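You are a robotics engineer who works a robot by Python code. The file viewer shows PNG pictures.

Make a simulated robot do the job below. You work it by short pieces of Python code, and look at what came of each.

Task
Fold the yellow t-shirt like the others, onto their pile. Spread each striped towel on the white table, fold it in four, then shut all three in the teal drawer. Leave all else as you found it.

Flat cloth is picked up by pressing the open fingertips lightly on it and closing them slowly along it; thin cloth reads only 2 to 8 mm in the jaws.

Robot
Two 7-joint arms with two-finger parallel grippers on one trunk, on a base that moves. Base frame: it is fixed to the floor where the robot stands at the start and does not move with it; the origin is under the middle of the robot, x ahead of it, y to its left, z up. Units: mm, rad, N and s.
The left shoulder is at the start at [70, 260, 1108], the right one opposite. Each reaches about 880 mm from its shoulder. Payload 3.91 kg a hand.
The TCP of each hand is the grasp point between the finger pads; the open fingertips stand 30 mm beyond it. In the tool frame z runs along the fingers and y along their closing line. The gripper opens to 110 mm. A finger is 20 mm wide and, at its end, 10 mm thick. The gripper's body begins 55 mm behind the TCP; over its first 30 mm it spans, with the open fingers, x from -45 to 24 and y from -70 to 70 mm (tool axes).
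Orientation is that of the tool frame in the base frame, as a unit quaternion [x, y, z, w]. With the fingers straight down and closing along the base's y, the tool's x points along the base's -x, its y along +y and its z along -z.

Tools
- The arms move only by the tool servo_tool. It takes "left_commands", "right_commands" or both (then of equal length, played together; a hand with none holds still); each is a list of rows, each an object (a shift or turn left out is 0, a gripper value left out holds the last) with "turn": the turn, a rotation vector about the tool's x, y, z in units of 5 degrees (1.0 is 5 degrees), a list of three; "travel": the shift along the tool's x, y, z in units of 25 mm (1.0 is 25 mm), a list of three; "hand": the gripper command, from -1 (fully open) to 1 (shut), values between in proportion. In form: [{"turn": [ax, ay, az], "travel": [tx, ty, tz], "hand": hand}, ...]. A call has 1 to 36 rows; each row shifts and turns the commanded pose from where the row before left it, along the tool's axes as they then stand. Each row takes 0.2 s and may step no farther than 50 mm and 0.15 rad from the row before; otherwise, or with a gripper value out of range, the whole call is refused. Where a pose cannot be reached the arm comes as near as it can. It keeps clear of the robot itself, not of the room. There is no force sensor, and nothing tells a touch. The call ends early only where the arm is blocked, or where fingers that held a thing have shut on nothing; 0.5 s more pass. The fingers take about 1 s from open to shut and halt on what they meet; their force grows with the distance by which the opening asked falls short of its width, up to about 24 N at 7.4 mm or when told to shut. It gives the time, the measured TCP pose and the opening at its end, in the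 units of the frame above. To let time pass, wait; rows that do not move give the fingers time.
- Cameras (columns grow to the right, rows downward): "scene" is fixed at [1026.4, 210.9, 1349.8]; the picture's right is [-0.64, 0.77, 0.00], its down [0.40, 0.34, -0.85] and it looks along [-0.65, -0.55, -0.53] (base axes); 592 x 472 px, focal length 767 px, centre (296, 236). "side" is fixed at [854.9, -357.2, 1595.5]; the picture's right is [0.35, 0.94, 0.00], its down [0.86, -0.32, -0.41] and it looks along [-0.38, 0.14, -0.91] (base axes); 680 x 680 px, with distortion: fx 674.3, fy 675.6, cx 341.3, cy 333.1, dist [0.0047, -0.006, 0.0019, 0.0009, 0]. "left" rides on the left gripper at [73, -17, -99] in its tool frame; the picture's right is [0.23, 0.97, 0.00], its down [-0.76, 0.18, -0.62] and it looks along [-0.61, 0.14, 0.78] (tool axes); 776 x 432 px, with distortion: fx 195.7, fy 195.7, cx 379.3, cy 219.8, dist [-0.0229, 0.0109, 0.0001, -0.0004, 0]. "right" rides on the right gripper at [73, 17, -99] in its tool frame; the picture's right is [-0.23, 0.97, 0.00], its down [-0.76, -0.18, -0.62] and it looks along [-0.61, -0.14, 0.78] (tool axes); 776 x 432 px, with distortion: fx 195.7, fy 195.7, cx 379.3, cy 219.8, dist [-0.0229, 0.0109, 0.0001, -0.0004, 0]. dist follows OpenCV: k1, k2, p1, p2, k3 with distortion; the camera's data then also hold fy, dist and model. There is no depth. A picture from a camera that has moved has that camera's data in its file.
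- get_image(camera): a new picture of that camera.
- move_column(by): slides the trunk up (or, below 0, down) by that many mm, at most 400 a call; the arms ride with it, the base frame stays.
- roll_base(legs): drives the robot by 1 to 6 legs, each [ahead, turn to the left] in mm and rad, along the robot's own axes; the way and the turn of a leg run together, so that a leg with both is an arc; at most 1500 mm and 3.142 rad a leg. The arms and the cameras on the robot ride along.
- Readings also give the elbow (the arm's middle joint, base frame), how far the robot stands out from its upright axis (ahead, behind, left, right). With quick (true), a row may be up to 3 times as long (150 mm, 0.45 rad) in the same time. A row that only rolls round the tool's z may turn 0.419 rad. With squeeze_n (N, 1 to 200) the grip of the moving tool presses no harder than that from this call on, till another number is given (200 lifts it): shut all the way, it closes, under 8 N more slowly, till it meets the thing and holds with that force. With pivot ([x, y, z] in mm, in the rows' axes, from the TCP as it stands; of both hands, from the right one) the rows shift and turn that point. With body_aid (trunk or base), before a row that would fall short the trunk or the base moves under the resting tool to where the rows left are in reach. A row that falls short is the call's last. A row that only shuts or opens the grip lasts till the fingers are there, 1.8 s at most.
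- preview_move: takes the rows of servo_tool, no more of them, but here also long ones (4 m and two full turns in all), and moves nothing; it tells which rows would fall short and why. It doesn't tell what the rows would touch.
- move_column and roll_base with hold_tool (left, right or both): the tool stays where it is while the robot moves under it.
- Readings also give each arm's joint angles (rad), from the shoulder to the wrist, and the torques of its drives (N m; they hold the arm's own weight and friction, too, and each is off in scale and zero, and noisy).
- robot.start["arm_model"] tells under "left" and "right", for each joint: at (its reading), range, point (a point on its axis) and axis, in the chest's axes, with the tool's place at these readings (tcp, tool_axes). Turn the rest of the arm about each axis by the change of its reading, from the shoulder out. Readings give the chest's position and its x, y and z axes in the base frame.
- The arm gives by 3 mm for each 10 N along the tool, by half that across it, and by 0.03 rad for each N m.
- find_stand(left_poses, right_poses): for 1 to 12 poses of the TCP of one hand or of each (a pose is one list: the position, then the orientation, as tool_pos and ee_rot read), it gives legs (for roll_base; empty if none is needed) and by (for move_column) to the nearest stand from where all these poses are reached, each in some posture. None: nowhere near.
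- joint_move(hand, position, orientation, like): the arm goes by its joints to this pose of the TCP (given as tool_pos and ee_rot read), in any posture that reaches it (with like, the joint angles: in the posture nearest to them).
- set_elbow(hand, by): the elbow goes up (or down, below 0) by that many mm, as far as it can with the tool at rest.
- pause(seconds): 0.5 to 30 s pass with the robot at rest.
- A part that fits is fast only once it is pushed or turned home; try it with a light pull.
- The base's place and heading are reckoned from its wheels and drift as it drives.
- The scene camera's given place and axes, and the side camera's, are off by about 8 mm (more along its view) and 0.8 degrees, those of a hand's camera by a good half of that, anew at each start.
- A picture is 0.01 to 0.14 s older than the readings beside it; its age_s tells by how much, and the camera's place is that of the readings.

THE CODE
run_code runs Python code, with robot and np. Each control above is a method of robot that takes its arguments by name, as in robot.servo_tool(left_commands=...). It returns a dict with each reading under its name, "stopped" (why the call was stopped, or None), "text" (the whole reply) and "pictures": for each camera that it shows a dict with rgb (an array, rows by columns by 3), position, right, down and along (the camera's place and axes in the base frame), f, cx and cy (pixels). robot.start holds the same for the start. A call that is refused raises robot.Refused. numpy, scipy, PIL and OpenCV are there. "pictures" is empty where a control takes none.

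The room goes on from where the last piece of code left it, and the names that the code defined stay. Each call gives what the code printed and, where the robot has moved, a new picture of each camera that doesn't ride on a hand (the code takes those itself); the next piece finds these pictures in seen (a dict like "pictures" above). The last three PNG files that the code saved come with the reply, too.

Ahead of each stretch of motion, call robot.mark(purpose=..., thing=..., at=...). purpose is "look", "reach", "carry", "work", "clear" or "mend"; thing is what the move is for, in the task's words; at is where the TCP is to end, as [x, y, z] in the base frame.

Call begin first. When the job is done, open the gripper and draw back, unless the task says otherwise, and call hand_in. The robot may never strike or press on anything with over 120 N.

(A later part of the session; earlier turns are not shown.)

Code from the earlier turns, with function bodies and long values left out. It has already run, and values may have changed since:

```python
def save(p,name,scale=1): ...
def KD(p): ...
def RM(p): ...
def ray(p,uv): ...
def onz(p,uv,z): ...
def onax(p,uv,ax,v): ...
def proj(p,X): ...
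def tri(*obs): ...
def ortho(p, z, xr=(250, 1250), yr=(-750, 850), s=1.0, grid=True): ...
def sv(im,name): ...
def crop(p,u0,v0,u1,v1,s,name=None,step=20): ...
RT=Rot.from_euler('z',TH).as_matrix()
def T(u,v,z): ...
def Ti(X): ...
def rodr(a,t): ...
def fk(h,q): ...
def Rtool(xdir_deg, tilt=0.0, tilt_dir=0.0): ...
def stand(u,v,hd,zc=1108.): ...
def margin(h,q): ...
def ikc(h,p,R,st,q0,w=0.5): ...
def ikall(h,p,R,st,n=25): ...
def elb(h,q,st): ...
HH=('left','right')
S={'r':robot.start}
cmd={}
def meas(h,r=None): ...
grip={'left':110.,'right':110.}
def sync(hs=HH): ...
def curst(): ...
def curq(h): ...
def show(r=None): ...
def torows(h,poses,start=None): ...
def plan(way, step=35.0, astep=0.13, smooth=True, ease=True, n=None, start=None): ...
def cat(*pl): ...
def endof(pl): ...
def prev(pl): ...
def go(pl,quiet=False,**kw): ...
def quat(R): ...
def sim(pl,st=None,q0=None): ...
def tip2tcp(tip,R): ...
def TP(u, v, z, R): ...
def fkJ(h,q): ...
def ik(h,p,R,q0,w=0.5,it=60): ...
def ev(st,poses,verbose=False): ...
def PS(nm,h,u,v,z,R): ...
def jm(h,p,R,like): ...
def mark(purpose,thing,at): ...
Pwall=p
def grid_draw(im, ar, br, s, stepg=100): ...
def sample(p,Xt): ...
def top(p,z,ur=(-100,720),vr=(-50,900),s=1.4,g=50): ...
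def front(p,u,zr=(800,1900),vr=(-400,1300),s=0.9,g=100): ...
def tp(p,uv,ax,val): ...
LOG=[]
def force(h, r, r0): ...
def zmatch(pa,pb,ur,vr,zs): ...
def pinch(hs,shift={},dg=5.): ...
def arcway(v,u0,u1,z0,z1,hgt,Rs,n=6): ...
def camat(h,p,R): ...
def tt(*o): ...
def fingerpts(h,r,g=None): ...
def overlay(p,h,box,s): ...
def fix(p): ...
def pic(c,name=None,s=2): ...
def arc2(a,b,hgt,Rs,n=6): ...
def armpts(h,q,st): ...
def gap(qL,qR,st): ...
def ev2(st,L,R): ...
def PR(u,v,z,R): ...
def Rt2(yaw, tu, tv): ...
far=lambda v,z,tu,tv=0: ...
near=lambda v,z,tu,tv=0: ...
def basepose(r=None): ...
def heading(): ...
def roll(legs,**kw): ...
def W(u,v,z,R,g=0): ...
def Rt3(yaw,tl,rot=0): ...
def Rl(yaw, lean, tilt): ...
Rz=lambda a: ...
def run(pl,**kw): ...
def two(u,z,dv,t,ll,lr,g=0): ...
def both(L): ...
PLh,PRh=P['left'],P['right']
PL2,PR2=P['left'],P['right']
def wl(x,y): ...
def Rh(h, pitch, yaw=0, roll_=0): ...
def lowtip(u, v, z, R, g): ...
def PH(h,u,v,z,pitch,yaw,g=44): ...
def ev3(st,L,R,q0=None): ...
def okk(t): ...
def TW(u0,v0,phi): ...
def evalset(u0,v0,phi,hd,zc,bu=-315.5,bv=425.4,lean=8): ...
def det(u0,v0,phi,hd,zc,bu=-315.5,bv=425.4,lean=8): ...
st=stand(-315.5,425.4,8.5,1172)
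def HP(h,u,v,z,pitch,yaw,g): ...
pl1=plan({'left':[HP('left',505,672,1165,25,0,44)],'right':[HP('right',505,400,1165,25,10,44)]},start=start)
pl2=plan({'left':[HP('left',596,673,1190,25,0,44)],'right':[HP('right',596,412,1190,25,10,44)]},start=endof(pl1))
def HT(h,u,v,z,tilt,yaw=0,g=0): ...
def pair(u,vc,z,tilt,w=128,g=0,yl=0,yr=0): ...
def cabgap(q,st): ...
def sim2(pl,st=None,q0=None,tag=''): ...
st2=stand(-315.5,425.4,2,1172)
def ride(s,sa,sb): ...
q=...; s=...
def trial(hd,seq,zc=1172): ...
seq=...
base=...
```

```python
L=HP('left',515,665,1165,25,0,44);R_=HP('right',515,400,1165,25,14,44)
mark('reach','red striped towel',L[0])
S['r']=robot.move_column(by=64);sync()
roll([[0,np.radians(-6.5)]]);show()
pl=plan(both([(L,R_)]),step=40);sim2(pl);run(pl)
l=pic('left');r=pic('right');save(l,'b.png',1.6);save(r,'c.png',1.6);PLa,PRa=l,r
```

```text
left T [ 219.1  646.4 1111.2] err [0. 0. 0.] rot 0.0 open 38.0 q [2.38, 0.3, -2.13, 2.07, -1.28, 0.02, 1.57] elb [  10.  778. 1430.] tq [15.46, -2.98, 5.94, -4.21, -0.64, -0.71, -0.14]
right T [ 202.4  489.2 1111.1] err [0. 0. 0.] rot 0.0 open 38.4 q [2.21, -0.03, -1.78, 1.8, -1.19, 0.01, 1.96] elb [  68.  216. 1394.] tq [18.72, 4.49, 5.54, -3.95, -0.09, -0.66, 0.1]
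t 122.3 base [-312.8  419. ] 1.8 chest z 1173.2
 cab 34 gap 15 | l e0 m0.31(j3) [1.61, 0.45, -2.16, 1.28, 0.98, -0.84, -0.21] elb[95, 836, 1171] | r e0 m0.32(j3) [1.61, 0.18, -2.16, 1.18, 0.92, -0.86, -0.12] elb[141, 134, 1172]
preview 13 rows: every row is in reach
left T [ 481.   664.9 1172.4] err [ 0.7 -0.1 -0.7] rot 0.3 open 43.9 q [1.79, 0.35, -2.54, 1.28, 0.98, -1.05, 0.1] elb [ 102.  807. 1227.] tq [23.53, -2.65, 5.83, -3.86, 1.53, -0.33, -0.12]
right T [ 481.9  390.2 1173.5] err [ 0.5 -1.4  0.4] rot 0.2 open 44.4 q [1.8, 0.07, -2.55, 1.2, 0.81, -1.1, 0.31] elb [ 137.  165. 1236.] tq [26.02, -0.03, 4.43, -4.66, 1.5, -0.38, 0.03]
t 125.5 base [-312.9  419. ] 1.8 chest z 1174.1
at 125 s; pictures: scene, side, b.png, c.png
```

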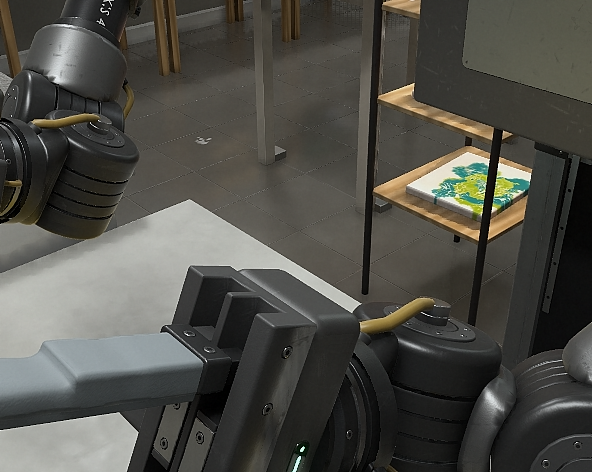

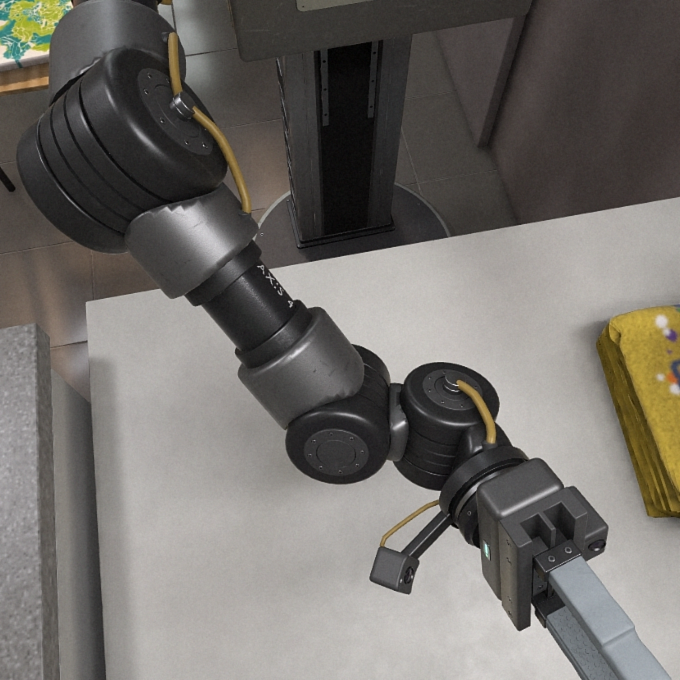

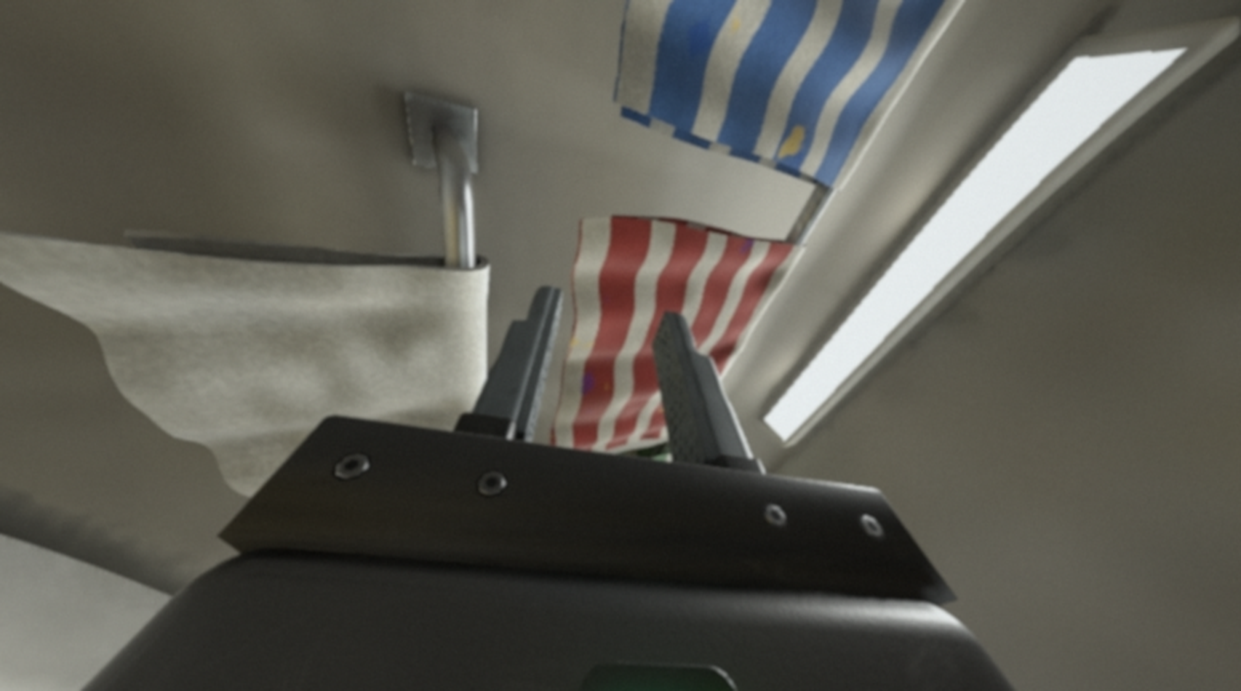

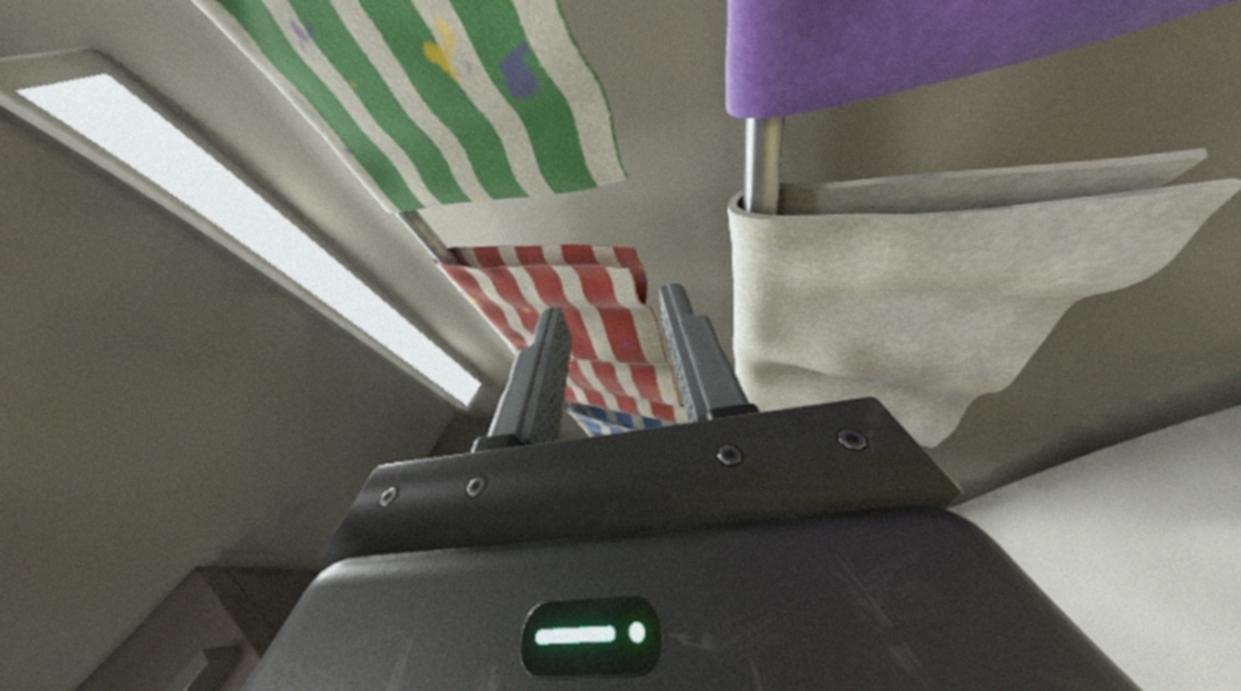

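```python
crop(PLa,310,100,520,300,5,'a.png');crop(PRa,260,120,470,290,5,'b.png')
print(Ti(PLa['position']),Ti(PRa['position']))
for nm,p in (('PLh',PLh),('PRh',PRh),('PL2',PL2),('PR2',PR2)): print(nm,Ti(p['position']).round())
sv(np.vstack([front(PLa,578,zr=(1150,1450),vr=(300,800),s=2,g=50),front(PRa,578,zr=(1150,1450),vr=(300,800),s=2,g=50)]),'c.png')
```

```text
[ 406.44641405  736.61511589 1117.69045125] [ 420.57391873  297.47514825 1118.93330921]
PLh [ 298.  805. 1207.]
PRh [ 333.  518. 1174.]
PL2 [ 122.  745. 1132.]
PR2 [ 141.  451. 1107.]
at 125 s; pictures: a.png, b.png, c.png
```

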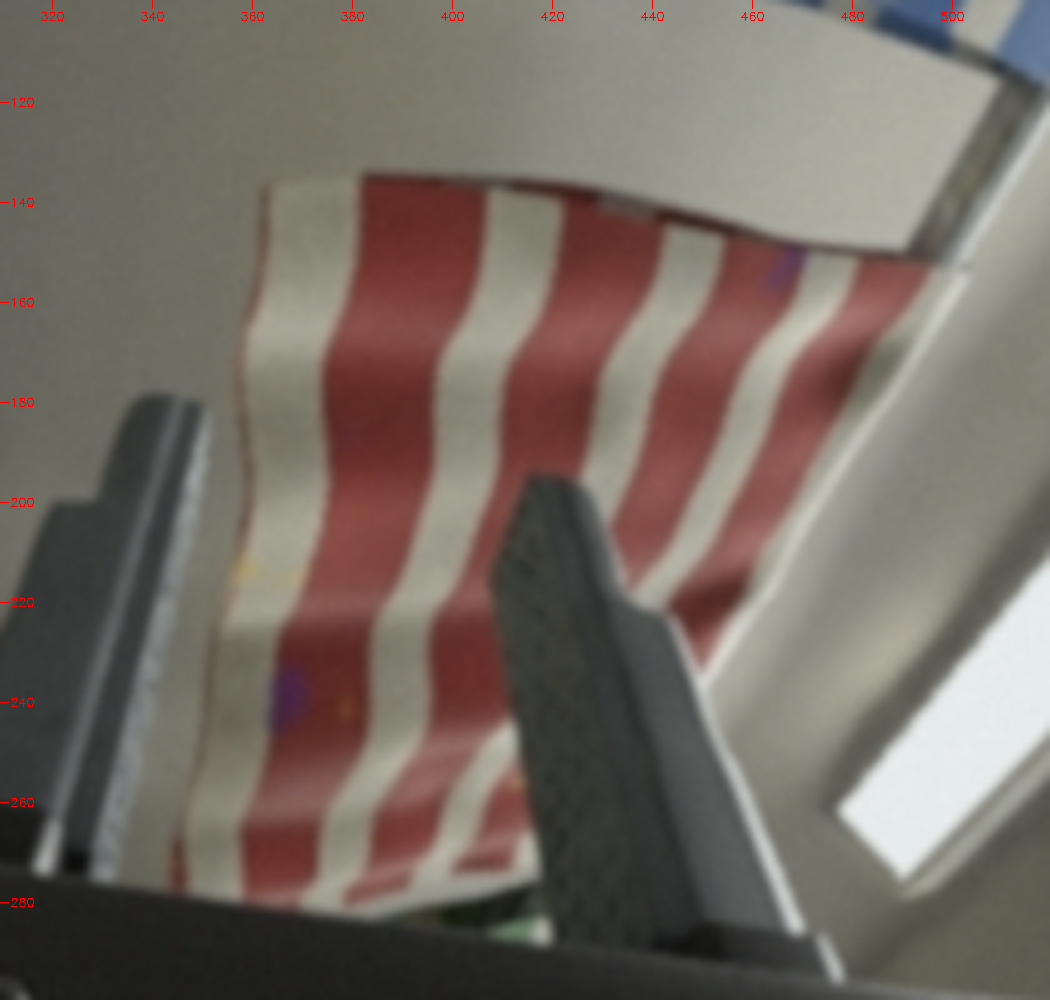

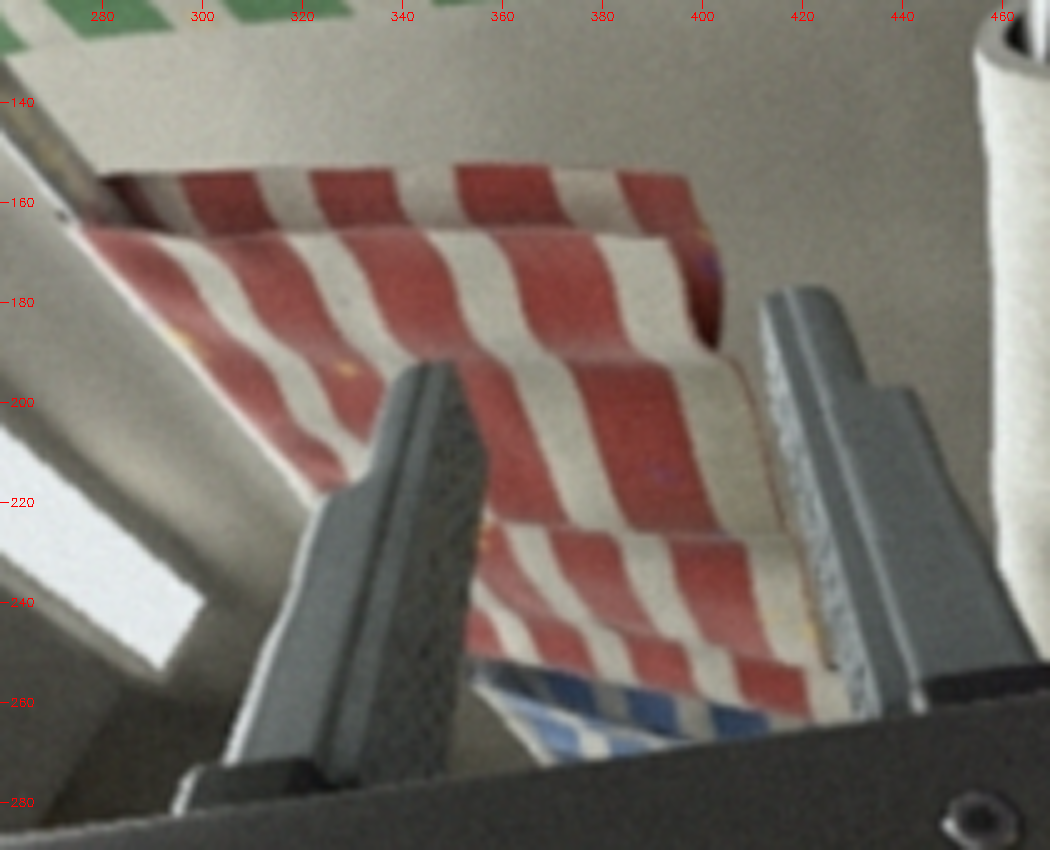

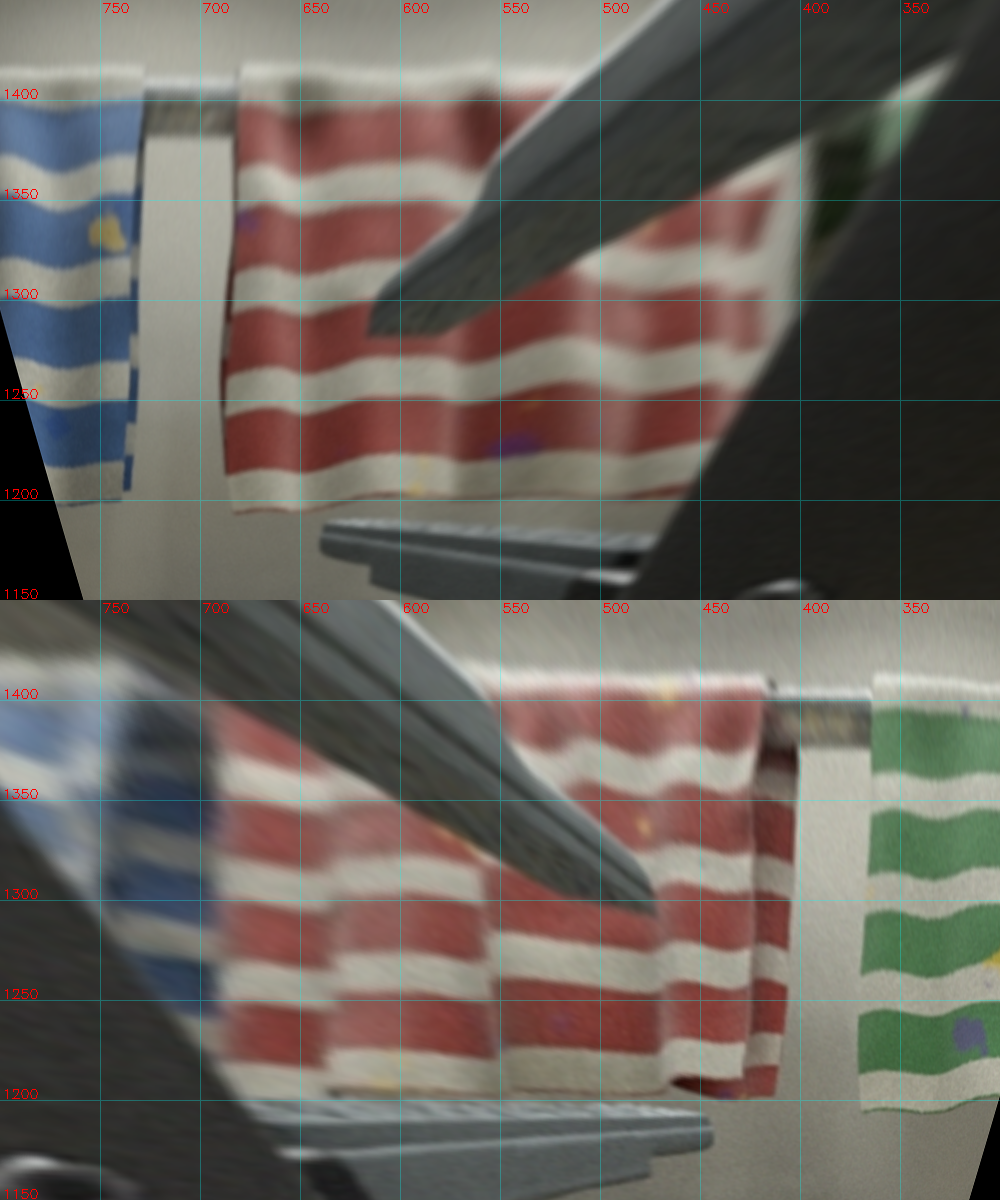

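```python
print(len(LOG),type(LOG[0]))
X=T(570,420,1205)
cands=[]
for i,e in enumerate(LOG):
    p=e if isinstance(e,dict) else [x for x in e if isinstance(x,dict)][0]
    if p['rgb'].shape[1]!=776: continue
    uv=proj(p,X)
    if np.all(np.isfinite(uv)) and 5<uv[0]<770 and 5<uv[1]<270: cands.append((i,p,uv));print(i,Ti(p['position']).round(),uv.round())
```

```text
94 <class 'dict'>
93 [ 421.  297. 1119.] [393. 165.]
at 125 s; pictures: none, as the robot has not moved
```

```python
ims=[]
for i,p in enumerate(LOG):
    if p['rgb'].shape[1]!=776: continue
    uv=proj(p,X)
    if np.all(np.isfinite(uv)) and 0<uv[0]<776 and 0<uv[1]<432: print(i,Ti(p['position']).round(),uv.round())
for p in (PLh,PRh,PL2,PR2,Pwall):
    ims.append(front(p,578,zr=(1150,1330),vr=(340,720),s=2,g=50))
sv(np.vstack(ims),'a.png')
print('purple spot',tt((PLa,(367,239)),(PRa,(391,214))))
print('yellow hem',tt((PLa,(358.5,214)),(PRa,(421.5,245))))
print('yellow spot',tt((PLa,(413,255.5)),(PRa,(329,193))))
for u in (550,560,570,580,590): print(u,tp(PRa,(393,167.5),0,u).round(),tp(PLa,(362.5,136.5),0,u).round(),tp(PRa,(397,154.5),0,u+20).round())
```

```text
85 [ 122.  745. 1132.] [584. 414.]
90 [ 122.  745. 1132.] [584. 414.]
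92 [ 406.  737. 1118.] [344. 294.]
93 [ 421.  297. 1119.] [393. 165.]
purple spot (array([ 588.,  528., 1240.]), [6.2, 6.2])
yellow hem (array([ 574.,  595., 1204.]), [0.7, 0.7])
yellow spot (array([ 578.,  477., 1336.]), [0.2, 0.2])
550 [ 550.  406. 1195.] [ 550.  692. 1181.] [ 570.  407. 1197.]
560 [ 560.  414. 1200.] [ 560.  689. 1185.] [ 580.  414. 1203.]
570 [ 570.  423. 1206.] [ 570.  686. 1190.] [ 590.  422. 1208.]
580 [ 580.  431. 1212.] [ 580.  683. 1194.] [ 600.  429. 1213.]
590 [ 590.  440. 1218.] [ 590.  680. 1199.] [ 610.  436. 1218.]
at 125 s; pictures: a.png
```

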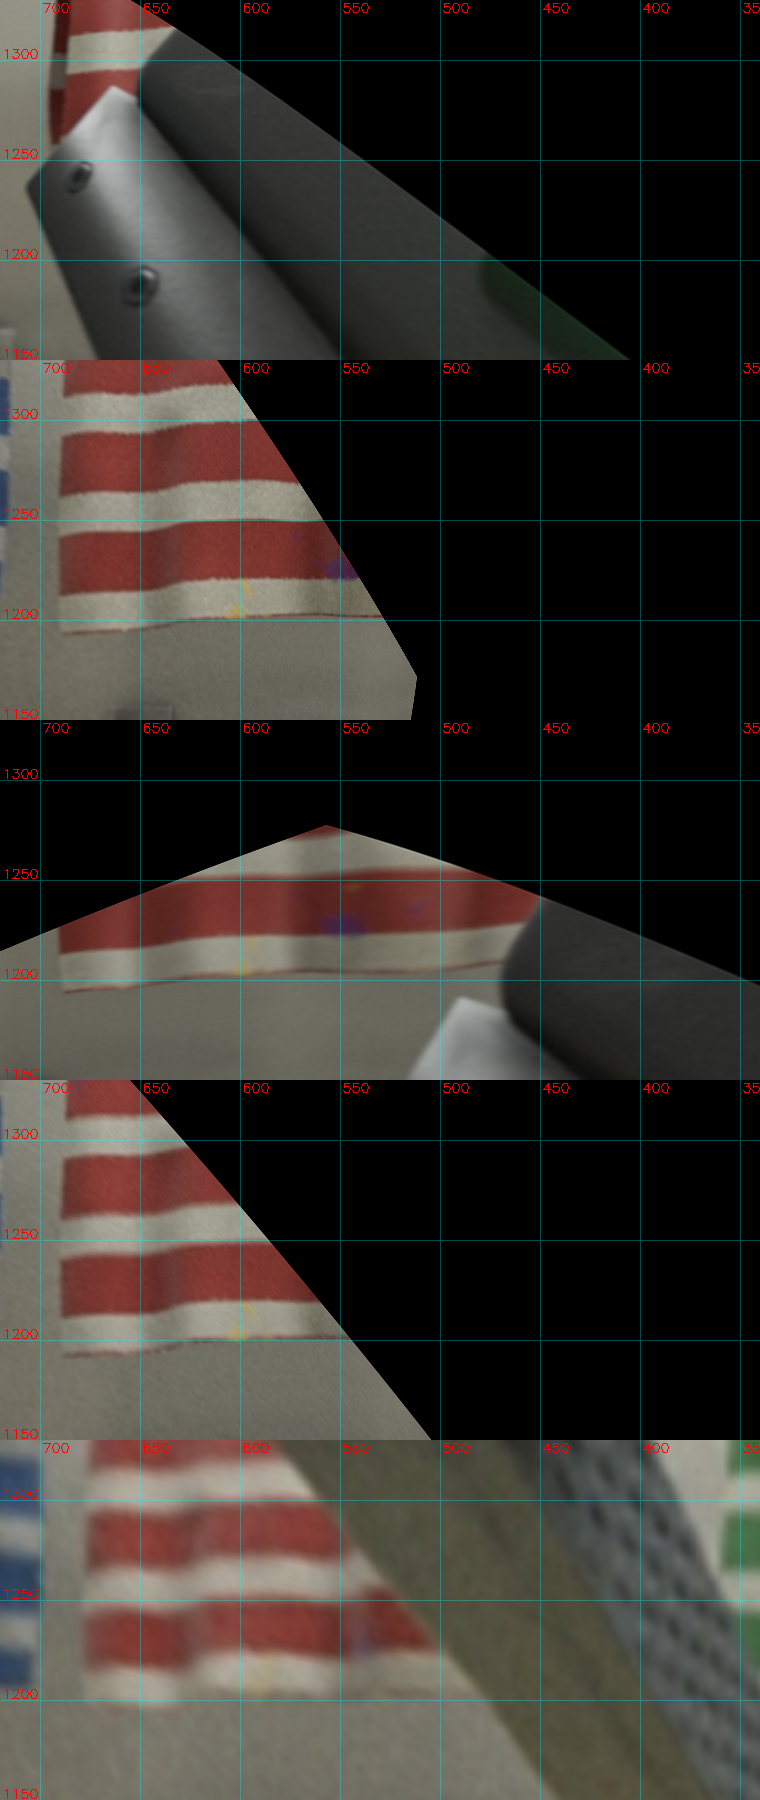

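```python
L=HP('left',558,670,1180,25,0,40);R_=HP('right',558,436,1196,25,12,40)
mark('reach','red striped towel',L[0])
pl=plan(both([(L,R_)]),step=30);run(pl)
PLb,PRb=pic('left'),pic('right')
crop(PLb,310,100,520,300,5,'a.png');crop(PRb,260,100,470,290,5,'b.png')
```

```text
preview 4 rows: every row is in reach
left T [ 524.6  669.7 1185.7] err [ 0.4 -0.3 -0.6] rot 0.2 open 40.9 q [1.66, 0.36, -2.23, 1.06, 0.78, -0.81, 0.09] elb [ 106.  807. 1187.] tq [25.15, -1.71, 6.63, -3.0, 1.74, -0.26, -0.08]
right T [ 525.1  427.7 1202.7] err [ 0.1 -1.3  0.4] rot 0.3 open 41.4 q [1.67, 0.02, -2.22, 0.89, 0.61, -0.86, 0.24] elb [ 141.  195. 1193.] tq [27.43, 0.2, 5.37, -4.02, 1.52, -0.33, 0.05]
t 126.9 base [-312.9  419. ] 1.8 chest z 1173.7
at 127 s; pictures: scene, side, a.png, b.png
```

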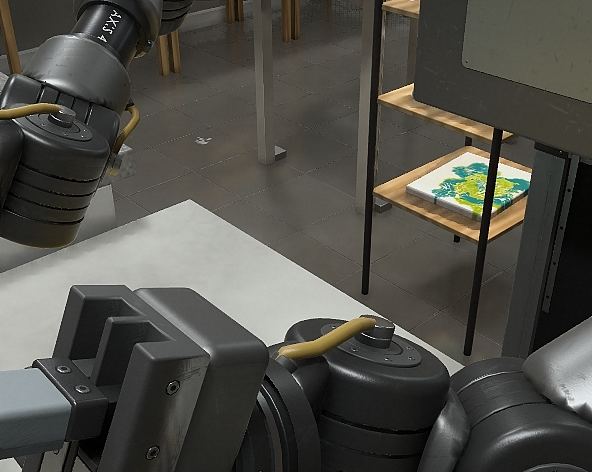

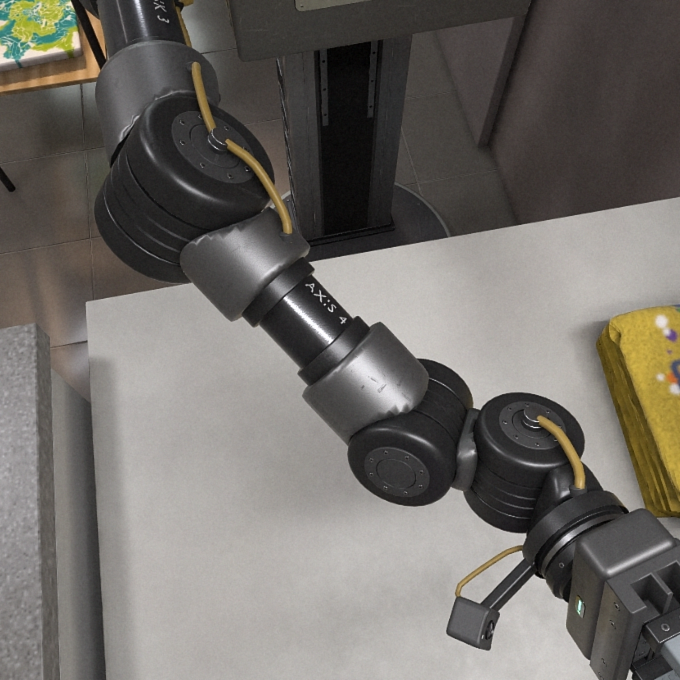

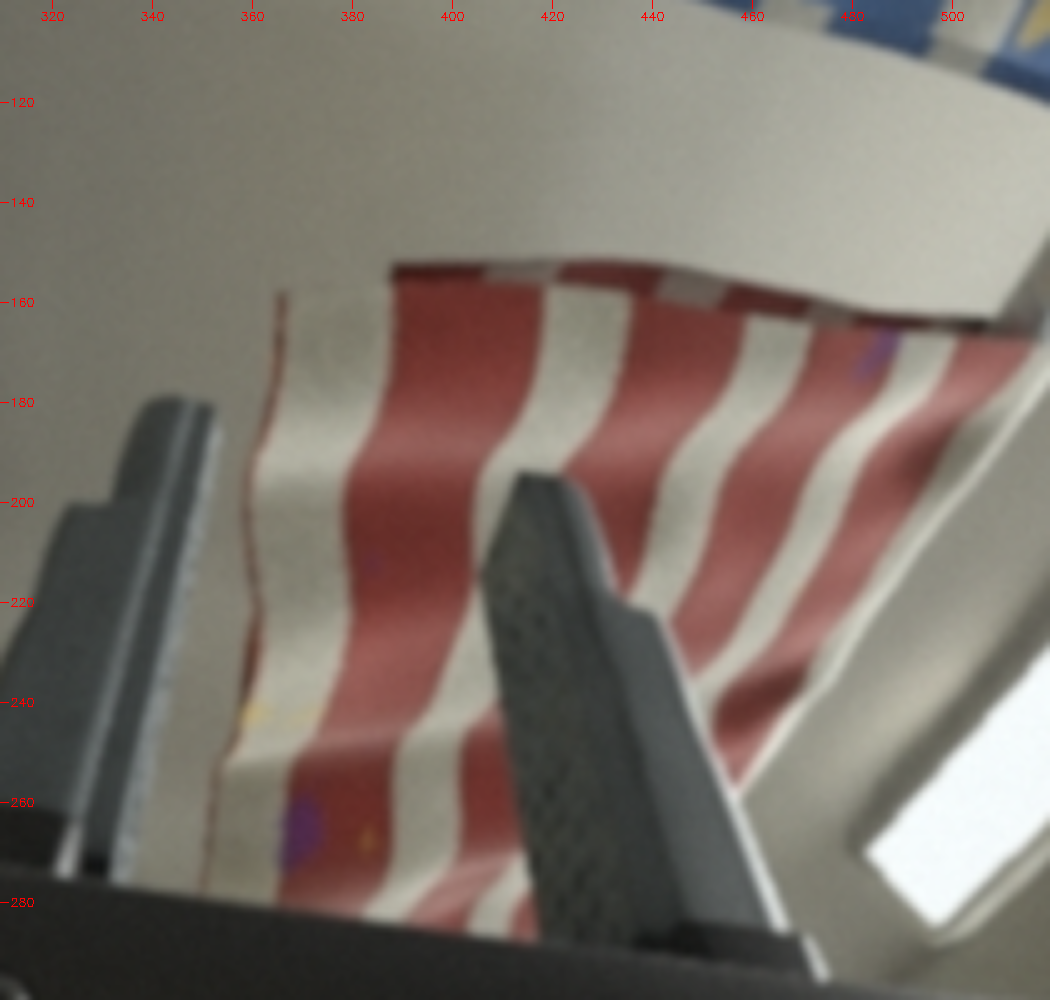

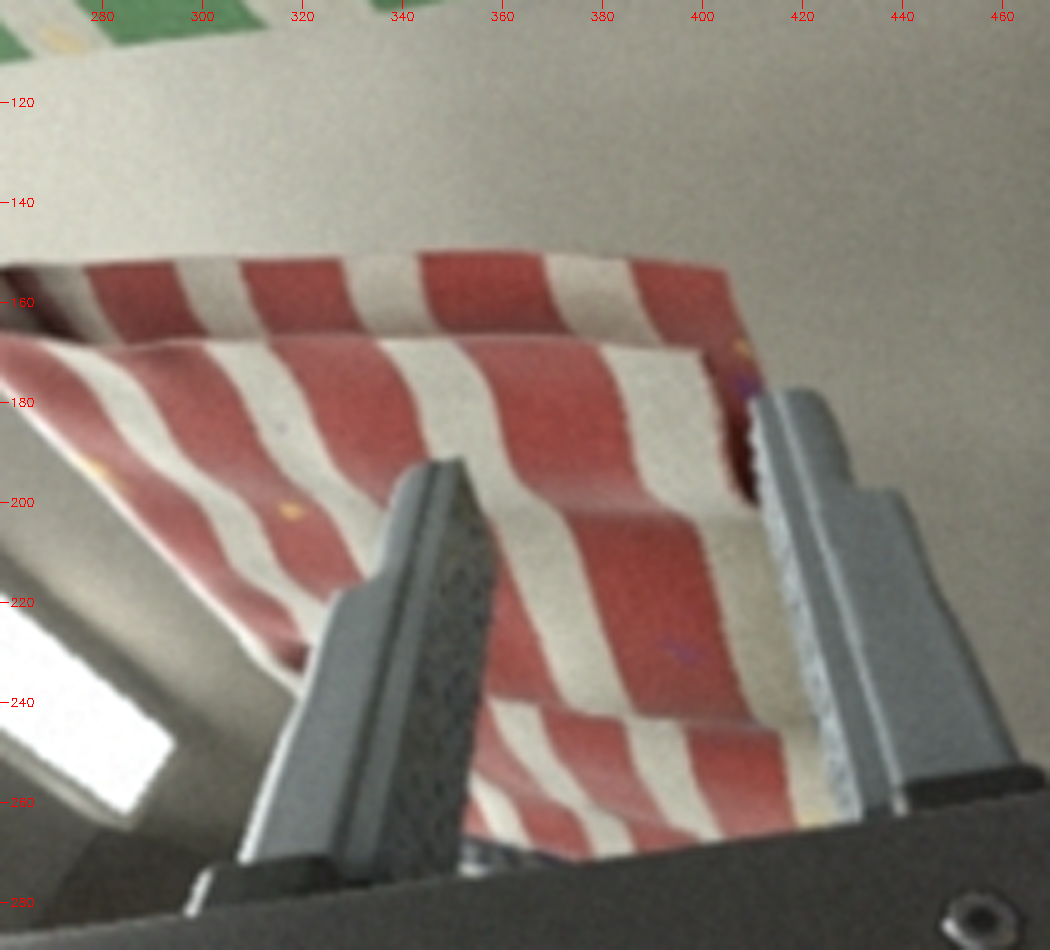

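```python
print('FL',tt((PLa,(362.5,136.5)),(PLb,(365.3,157.5))))
print('BackL',tt((PLa,(382,134)),(PLb,(388,152.5))))
print('FR',tt((PRa,(393,167.5)),(PRb,(400,170))))
print('BackR',tt((PRa,(397,154.5)),(PRb,(404.5,153.5))))
print('FR stripe',tt((PRa,(378.5,167)),(PRb,(379.5,168.3))),tt((PRa,(358,165.5)),(PRb,(351,167))),tt((PRa,(345,165.5)),(PRb,(335,167))),tt((PRa,(326,165.3)),(PRb,(312.5,167))))
print('BR stripe',tt((PRa,(383,153.7)),(PRb,(385,151.5))),tt((PRa,(369,152.3)),(PRb,(367,150))),tt((PRa,(350.5,152.3)),(PRb,(343.3,150))))
print('check',tt((PRa,(329,193)),(PRb,(317.5,201.5))),tt((PRa,(391,214)),(PRb,(395.5,229.5))),tt((PLa,(358.5,214)),(PLb,(360.5,242.5))))
for h,p,uv in (('left',PLb,(350,180.5)),('right',PRb,(411,180))):
    P_,R=meas(h);y=R[:,1] if R[2,1]>0 else -R[:,1]
    print(h,[proj(p,P_+R[:,2]*30-y*20.5+R[:,0]*x).round(1) for x in (10,-10)])
```

```text
FL (array([ 609.,  674., 1207.]), [0.1, 0.1])
BackL (array([ 619.,  676., 1235.]), [0.3, 0.3])
FR (array([ 559.,  415., 1200.]), [1.2, 1.2])
BackR (array([ 614.,  440., 1220.]), [1.3, 1.3])
FR stripe (array([ 614.,  458., 1253.]), [0.8, 0.8]) (array([ 598.,  443., 1274.]), [0.7, 0.7]) (array([ 600.,  443., 1298.]), [0.7, 0.7]) (array([ 606.,  447., 1339.]), [0.9, 0.9])
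BR stripe (array([ 631.,  449., 1249.]), [0.5, 0.5]) (array([ 644.,  454., 1280.]), [0.3, 0.3]) (array([ 633.,  444., 1305.]), [0.1, 0.1])
check (array([ 585.,  487., 1347.]), [1.1, 1.1]) (array([ 553.,  483., 1220.]), [0.9, 0.9]) (array([ 586.,  585., 1210.]), [0.3, 0.3])
left [array([355.5, 178.3]), array([351.3, 202.6])]
right [array([408.1, 177.1]), array([411.7, 200.3])]
at 127 s; pictures: none, as the robot has not moved
```

```python
L=HP('left',595,670,1194,25,0,40);R_=HP('right',592,443,1209,25,12,40)
mark('reach','red striped towel',L[0])
pl=plan(both([(L,R_)]),step=14);run(pl)
PLc,PRc=pic('left'),pic('right')
crop(PLc,310,120,520,300,5,'a.png');crop(PRc,260,120,470,290,5,'b.png')
```

```text
preview 4 rows: every row is in reach
left T [ 561.5  669.7 1199.7] err [ 0.3 -0.3 -0.6] rot 0.2 open 40.9 q [1.6, 0.29, -2.11, 0.81, 0.65, -0.65, 0.16] elb [ 114.  778. 1170.] tq [26.72, -1.88, 6.46, -2.73, 1.59, -0.37, -0.18]
right T [ 558.6  434.5 1215.1] err [-0.3 -1.5 -0.2] rot 0.3 open 41.4 q [1.61, -0.09, -2.18, 0.56, 0.48, -0.67, 0.35] elb [ 136.  236. 1171.] tq [28.92, 0.49, 3.58, -3.89, 1.67, -0.58, 0.05]
t 128.2 base [-312.9  419. ] 1.8 chest z 1173.6
at 128 s; pictures: scene, side, a.png, b.png
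```

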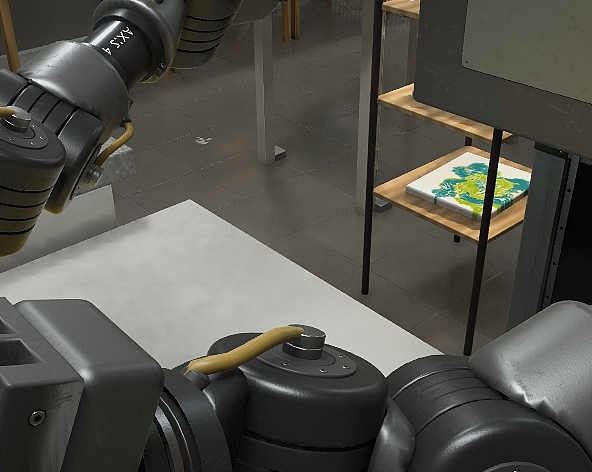

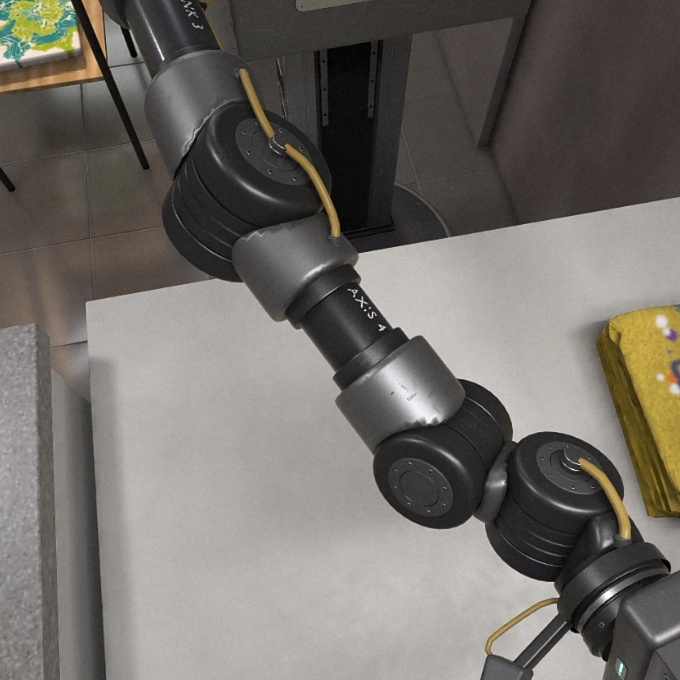

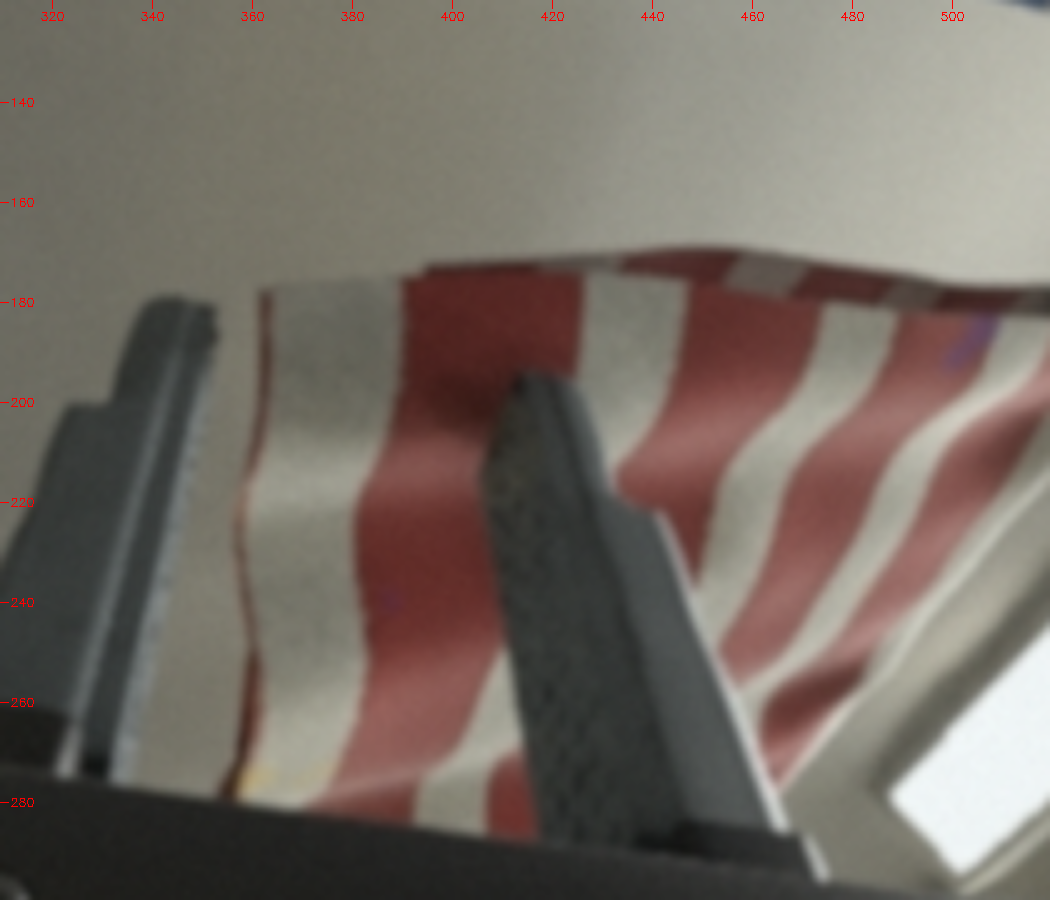

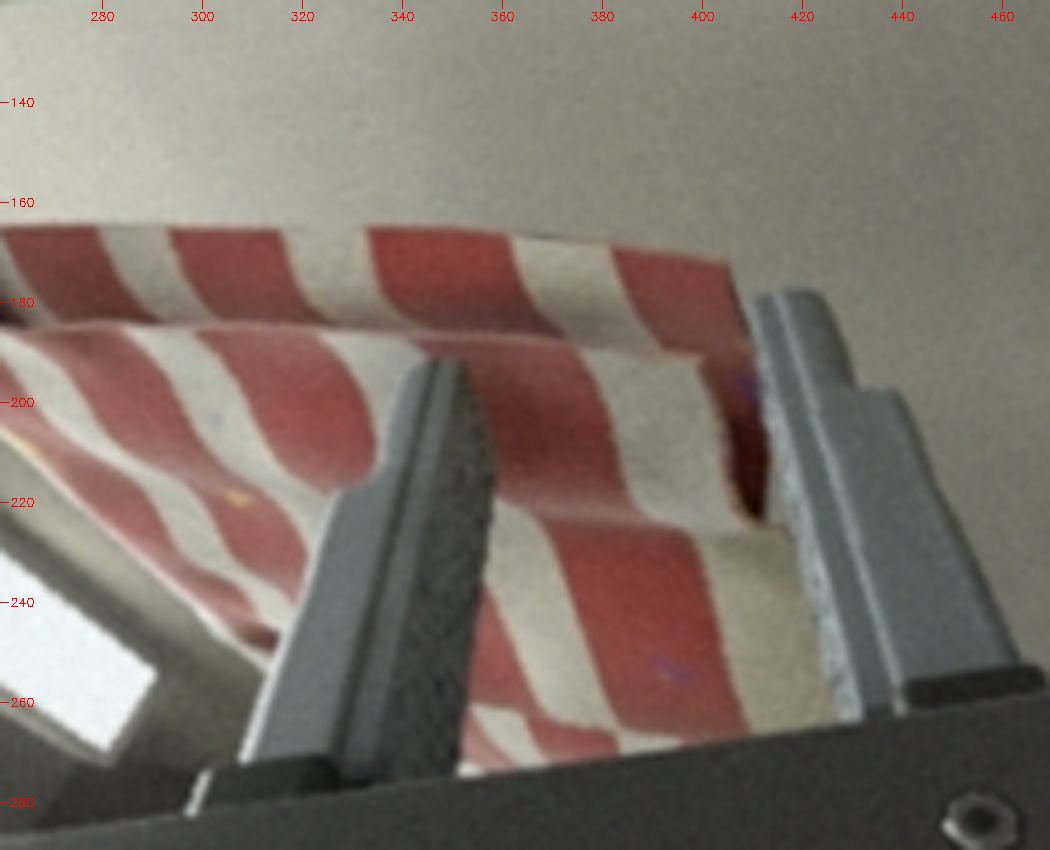

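```python
print('FL',tt((PLa,(362.5,136.5)),(PLc,(362,177.5))),tt((PLb,(365.3,157.5)),(PLc,(362,177.5))))
print('BackL',tt((PLa,(382,134)),(PLc,(394.3,172.5))),tt((PLb,(388,152.5)),(PLc,(394.3,172.5))))
print('FR',tt((PRa,(393,167.5)),(PRc,(399.5,191))),tt((PRb,(400,170)),(PRc,(399.5,191))))
print('BackR',tt((PRa,(397,154.5)),(PRc,(404.8,172.3))),tt((PRb,(404.5,153.5)),(PRc,(404.8,172.3))))
print('yellow hem',tt((PLa,(358.5,214)),(PLc,(360.5,275))),'yellow spot',tt((PRa,(329,193)),(PRc,(307,219))),tt((PRa,(391,214)),(PRc,(394,253.5))))
for u in (570,580,590,600): print(u,tp(PLc,(362,177.5),0,u).round(),tp(PLa,(362.5,136.5),0,u).round(),tp(PRc,(399.5,191),0,u).round(),tp(PRa,(393,167.5),0,u).round())
```

```text
FL (array([ 608.,  674., 1205.]), [1.3, 1.3]) (array([ 603.,  677., 1203.]), [1.4, 1.4])
BackL (array([ 605.,  680., 1228.]), [0.5, 0.5]) (array([ 594.,  686., 1220.]), [0.3, 0.3])
FR (array([ 580.,  431., 1211.]), [0.8, 0.8]) (array([ 595.,  446., 1219.]), [0.1, 0.1])
BackR (array([ 577.,  412., 1201.]), [0.1, 0.1]) (array([ 603.,  434., 1214.]), [0.1, 0.1])
yellow hem (array([ 579.,  591., 1206.]), [0.4, 0.4]) yellow spot (array([ 580.,  481., 1339.]), [0.8, 0.8]) (array([ 571.,  508., 1234.]), [0.9, 0.9])
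570 [ 570.  696. 1185.] [ 570.  686. 1190.] [ 570.  420. 1204.] [ 570.  423. 1206.]
580 [ 580.  690. 1190.] [ 580.  683. 1194.] [ 580.  430. 1210.] [ 580.  431. 1212.]
590 [ 590.  684. 1195.] [ 590.  680. 1199.] [ 590.  441. 1216.] [ 590.  440. 1218.]
600 [ 600.  679. 1200.] [ 600.  677. 1203.] [ 600.  451. 1222.] [ 600.  448. 1224.]
at 128 s; pictures: none, as the robot has not moved
```

```python
crop(PRa,345,235,445,285,10,'a.png',step=10)
print(tt((PRa,(421,263.5)),(PLa,(381.5,135))),tt((PRa,(402,260.5)),(PLa,(407,137))))
for X_ in ((574,685,1192),(605,676,1205)): print(X_,proj(PRa,T(*X_)).round(1),proj(PRa,T(X_[0],X_[1],X_[2]+20)).round(1),proj(PRa,T(X_[0],X_[1],X_[2]+50)).round(1))
for p in (PLa,PLb,PLc): print(Ti(p['position']).round(1),np.round(np.array(p['along'])@RT,4),np.round(np.array(p['right'])@RT,4),p.get('age_s'))
# fixed points: rail bracket corners, blue towel marks
save(PLb,'b.png',1.6);save(PLc,'c.png',1.6)
```

```text
(array([ 579.,  686., 1218.]), [4.3, 4.3]) (array([ 580.,  685., 1255.]), [9.9, 9.9])
(574, 685, 1192) [434.8 267.5] [425.1 265.5] [411.3 262.6]
(605, 676, 1205) [431.1 250.9] [421.8 249.3] [408.5 247. ]
[ 406.4  736.6 1117.7] [ 0.6529 -0.604   0.4569] [-0.4092  0.2264  0.8839] 0.125
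[ 450.3  741.7 1131.1] [ 0.6527 -0.6048  0.4563] [-0.409   0.2257  0.8841] 0.133
[ 487.   741.7 1145. ] [ 0.652  -0.6049  0.4571] [-0.4096  0.2264  0.8837] 0.11
at 128 s; pictures: a.png, b.png, c.png
```

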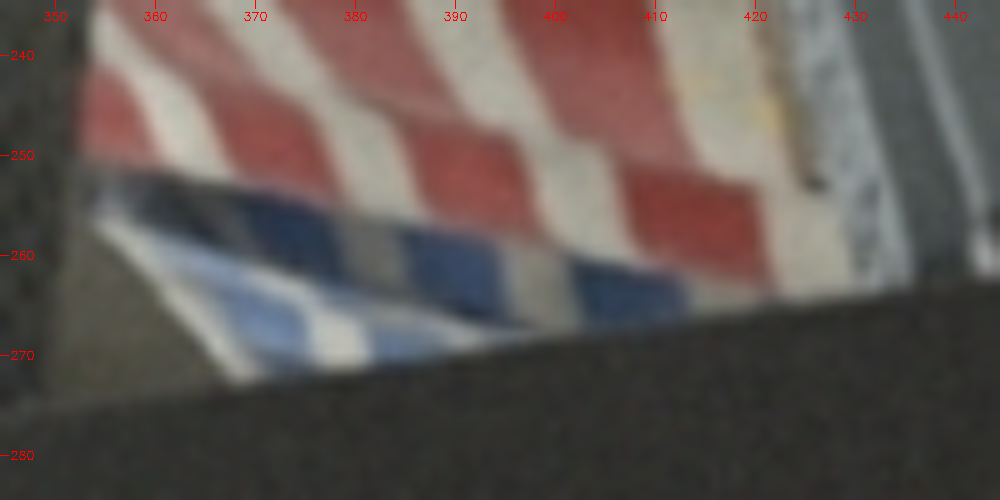

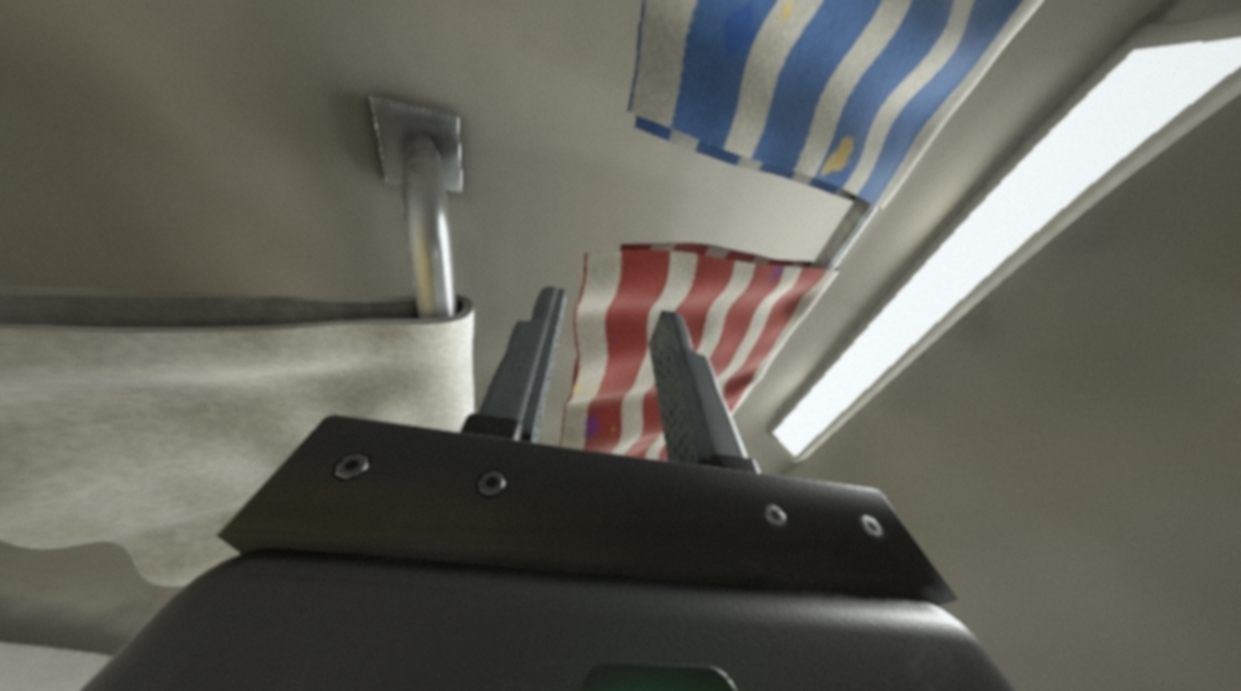

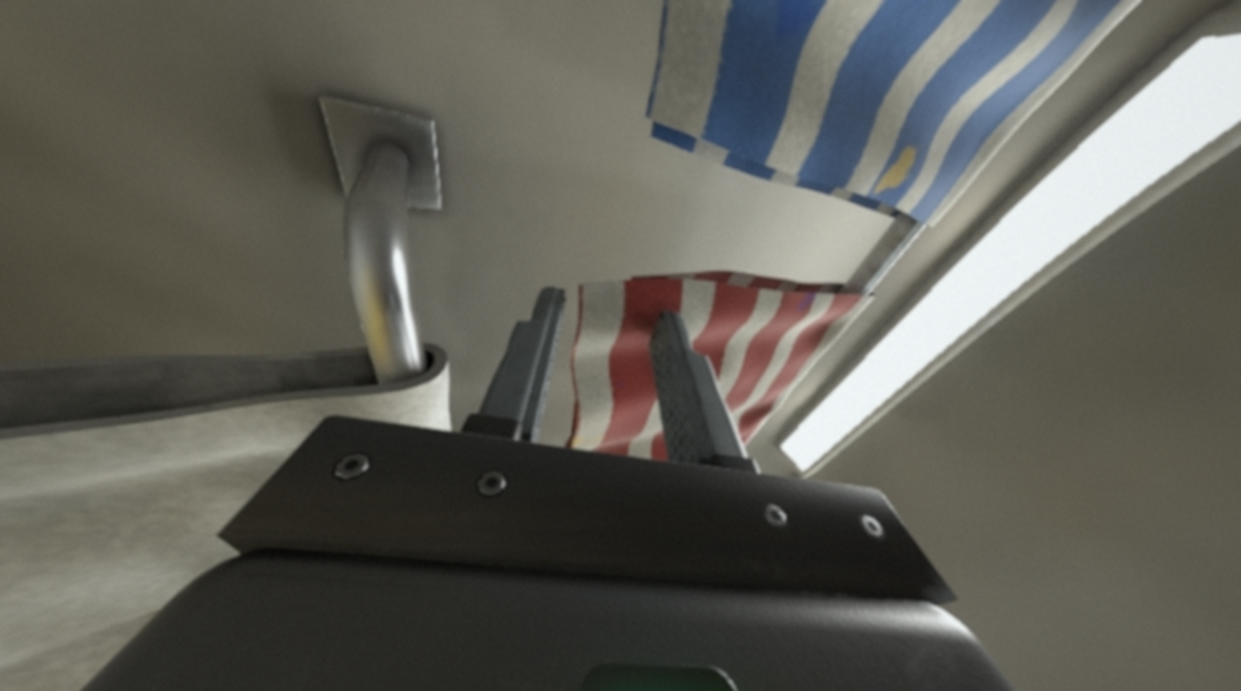

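```python
def HG(h,u,v,z,pitch,yaw,g,gc=None):
    p,R=PH(h,u,v,z,pitch,yaw,g);return (p,R,g if gc is None else gc)
Ls=[HG('left',600,670,1202,29,0,39),HG('left',601,670,1207,31,0,31),HG('left',601,670,1211,31,0,22),HG('left',600,670,1215,31,0,14),HG('left',598,670,1219,31,0,4,0),HG('left',598,670,1219,31,0,4,0),HG('left',598,670,1219,31,0,4,0)]
Rs=[HG('right',593,444,1215,27,12,39),HG('right',593,444,1220,29,12,31),HG('right',593,444,1224,29,12,22),HG('right',592,444,1228,29,12,14),HG('right',590,444,1233,29,12,4,0),HG('right',590,444,1233,29,12,4,0),HG('right',590,444,1233,29,12,4,0)]
mark('reach','red striped towel',Ls[-1][0])
pl={'left':Ls,'right':Rs};assert prev(pl);go(pl)
PLd,PRd=pic('left'),pic('right')
crop(PLd,310,120,520,300,5,'a.png');crop(PRd,260,120,470,290,5,'b.png')
```

```text
preview 7 rows: every row is in reach
left T [ 573.7  669.9 1206.3] err [ 0.7 -0.1  0. ] rot 0.2 open 2.1 q [1.52, 0.17, -2.13, 0.49, 0.71, -0.55, 0.26] elb [ 121.  733. 1138.] tq [26.17, -2.21, 4.2, -3.6, 1.57, -0.32, -0.01]
right T [ 565.1  437.4 1221.2] err [ 0.  -1.3  0. ] rot 0.0 open 11.0 q [1.54, -0.21, -2.31, 0.25, 0.44, -0.6, 0.54] elb [ 124.  277. 1142.] tq [28.9, -0.67, 1.47, -5.44, 1.46, -0.52, 0.11]
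t 130.5 base [-312.8  419. ] 1.8 chest z 1173.3
at 131 s; pictures: scene, side, a.png, b.png
```

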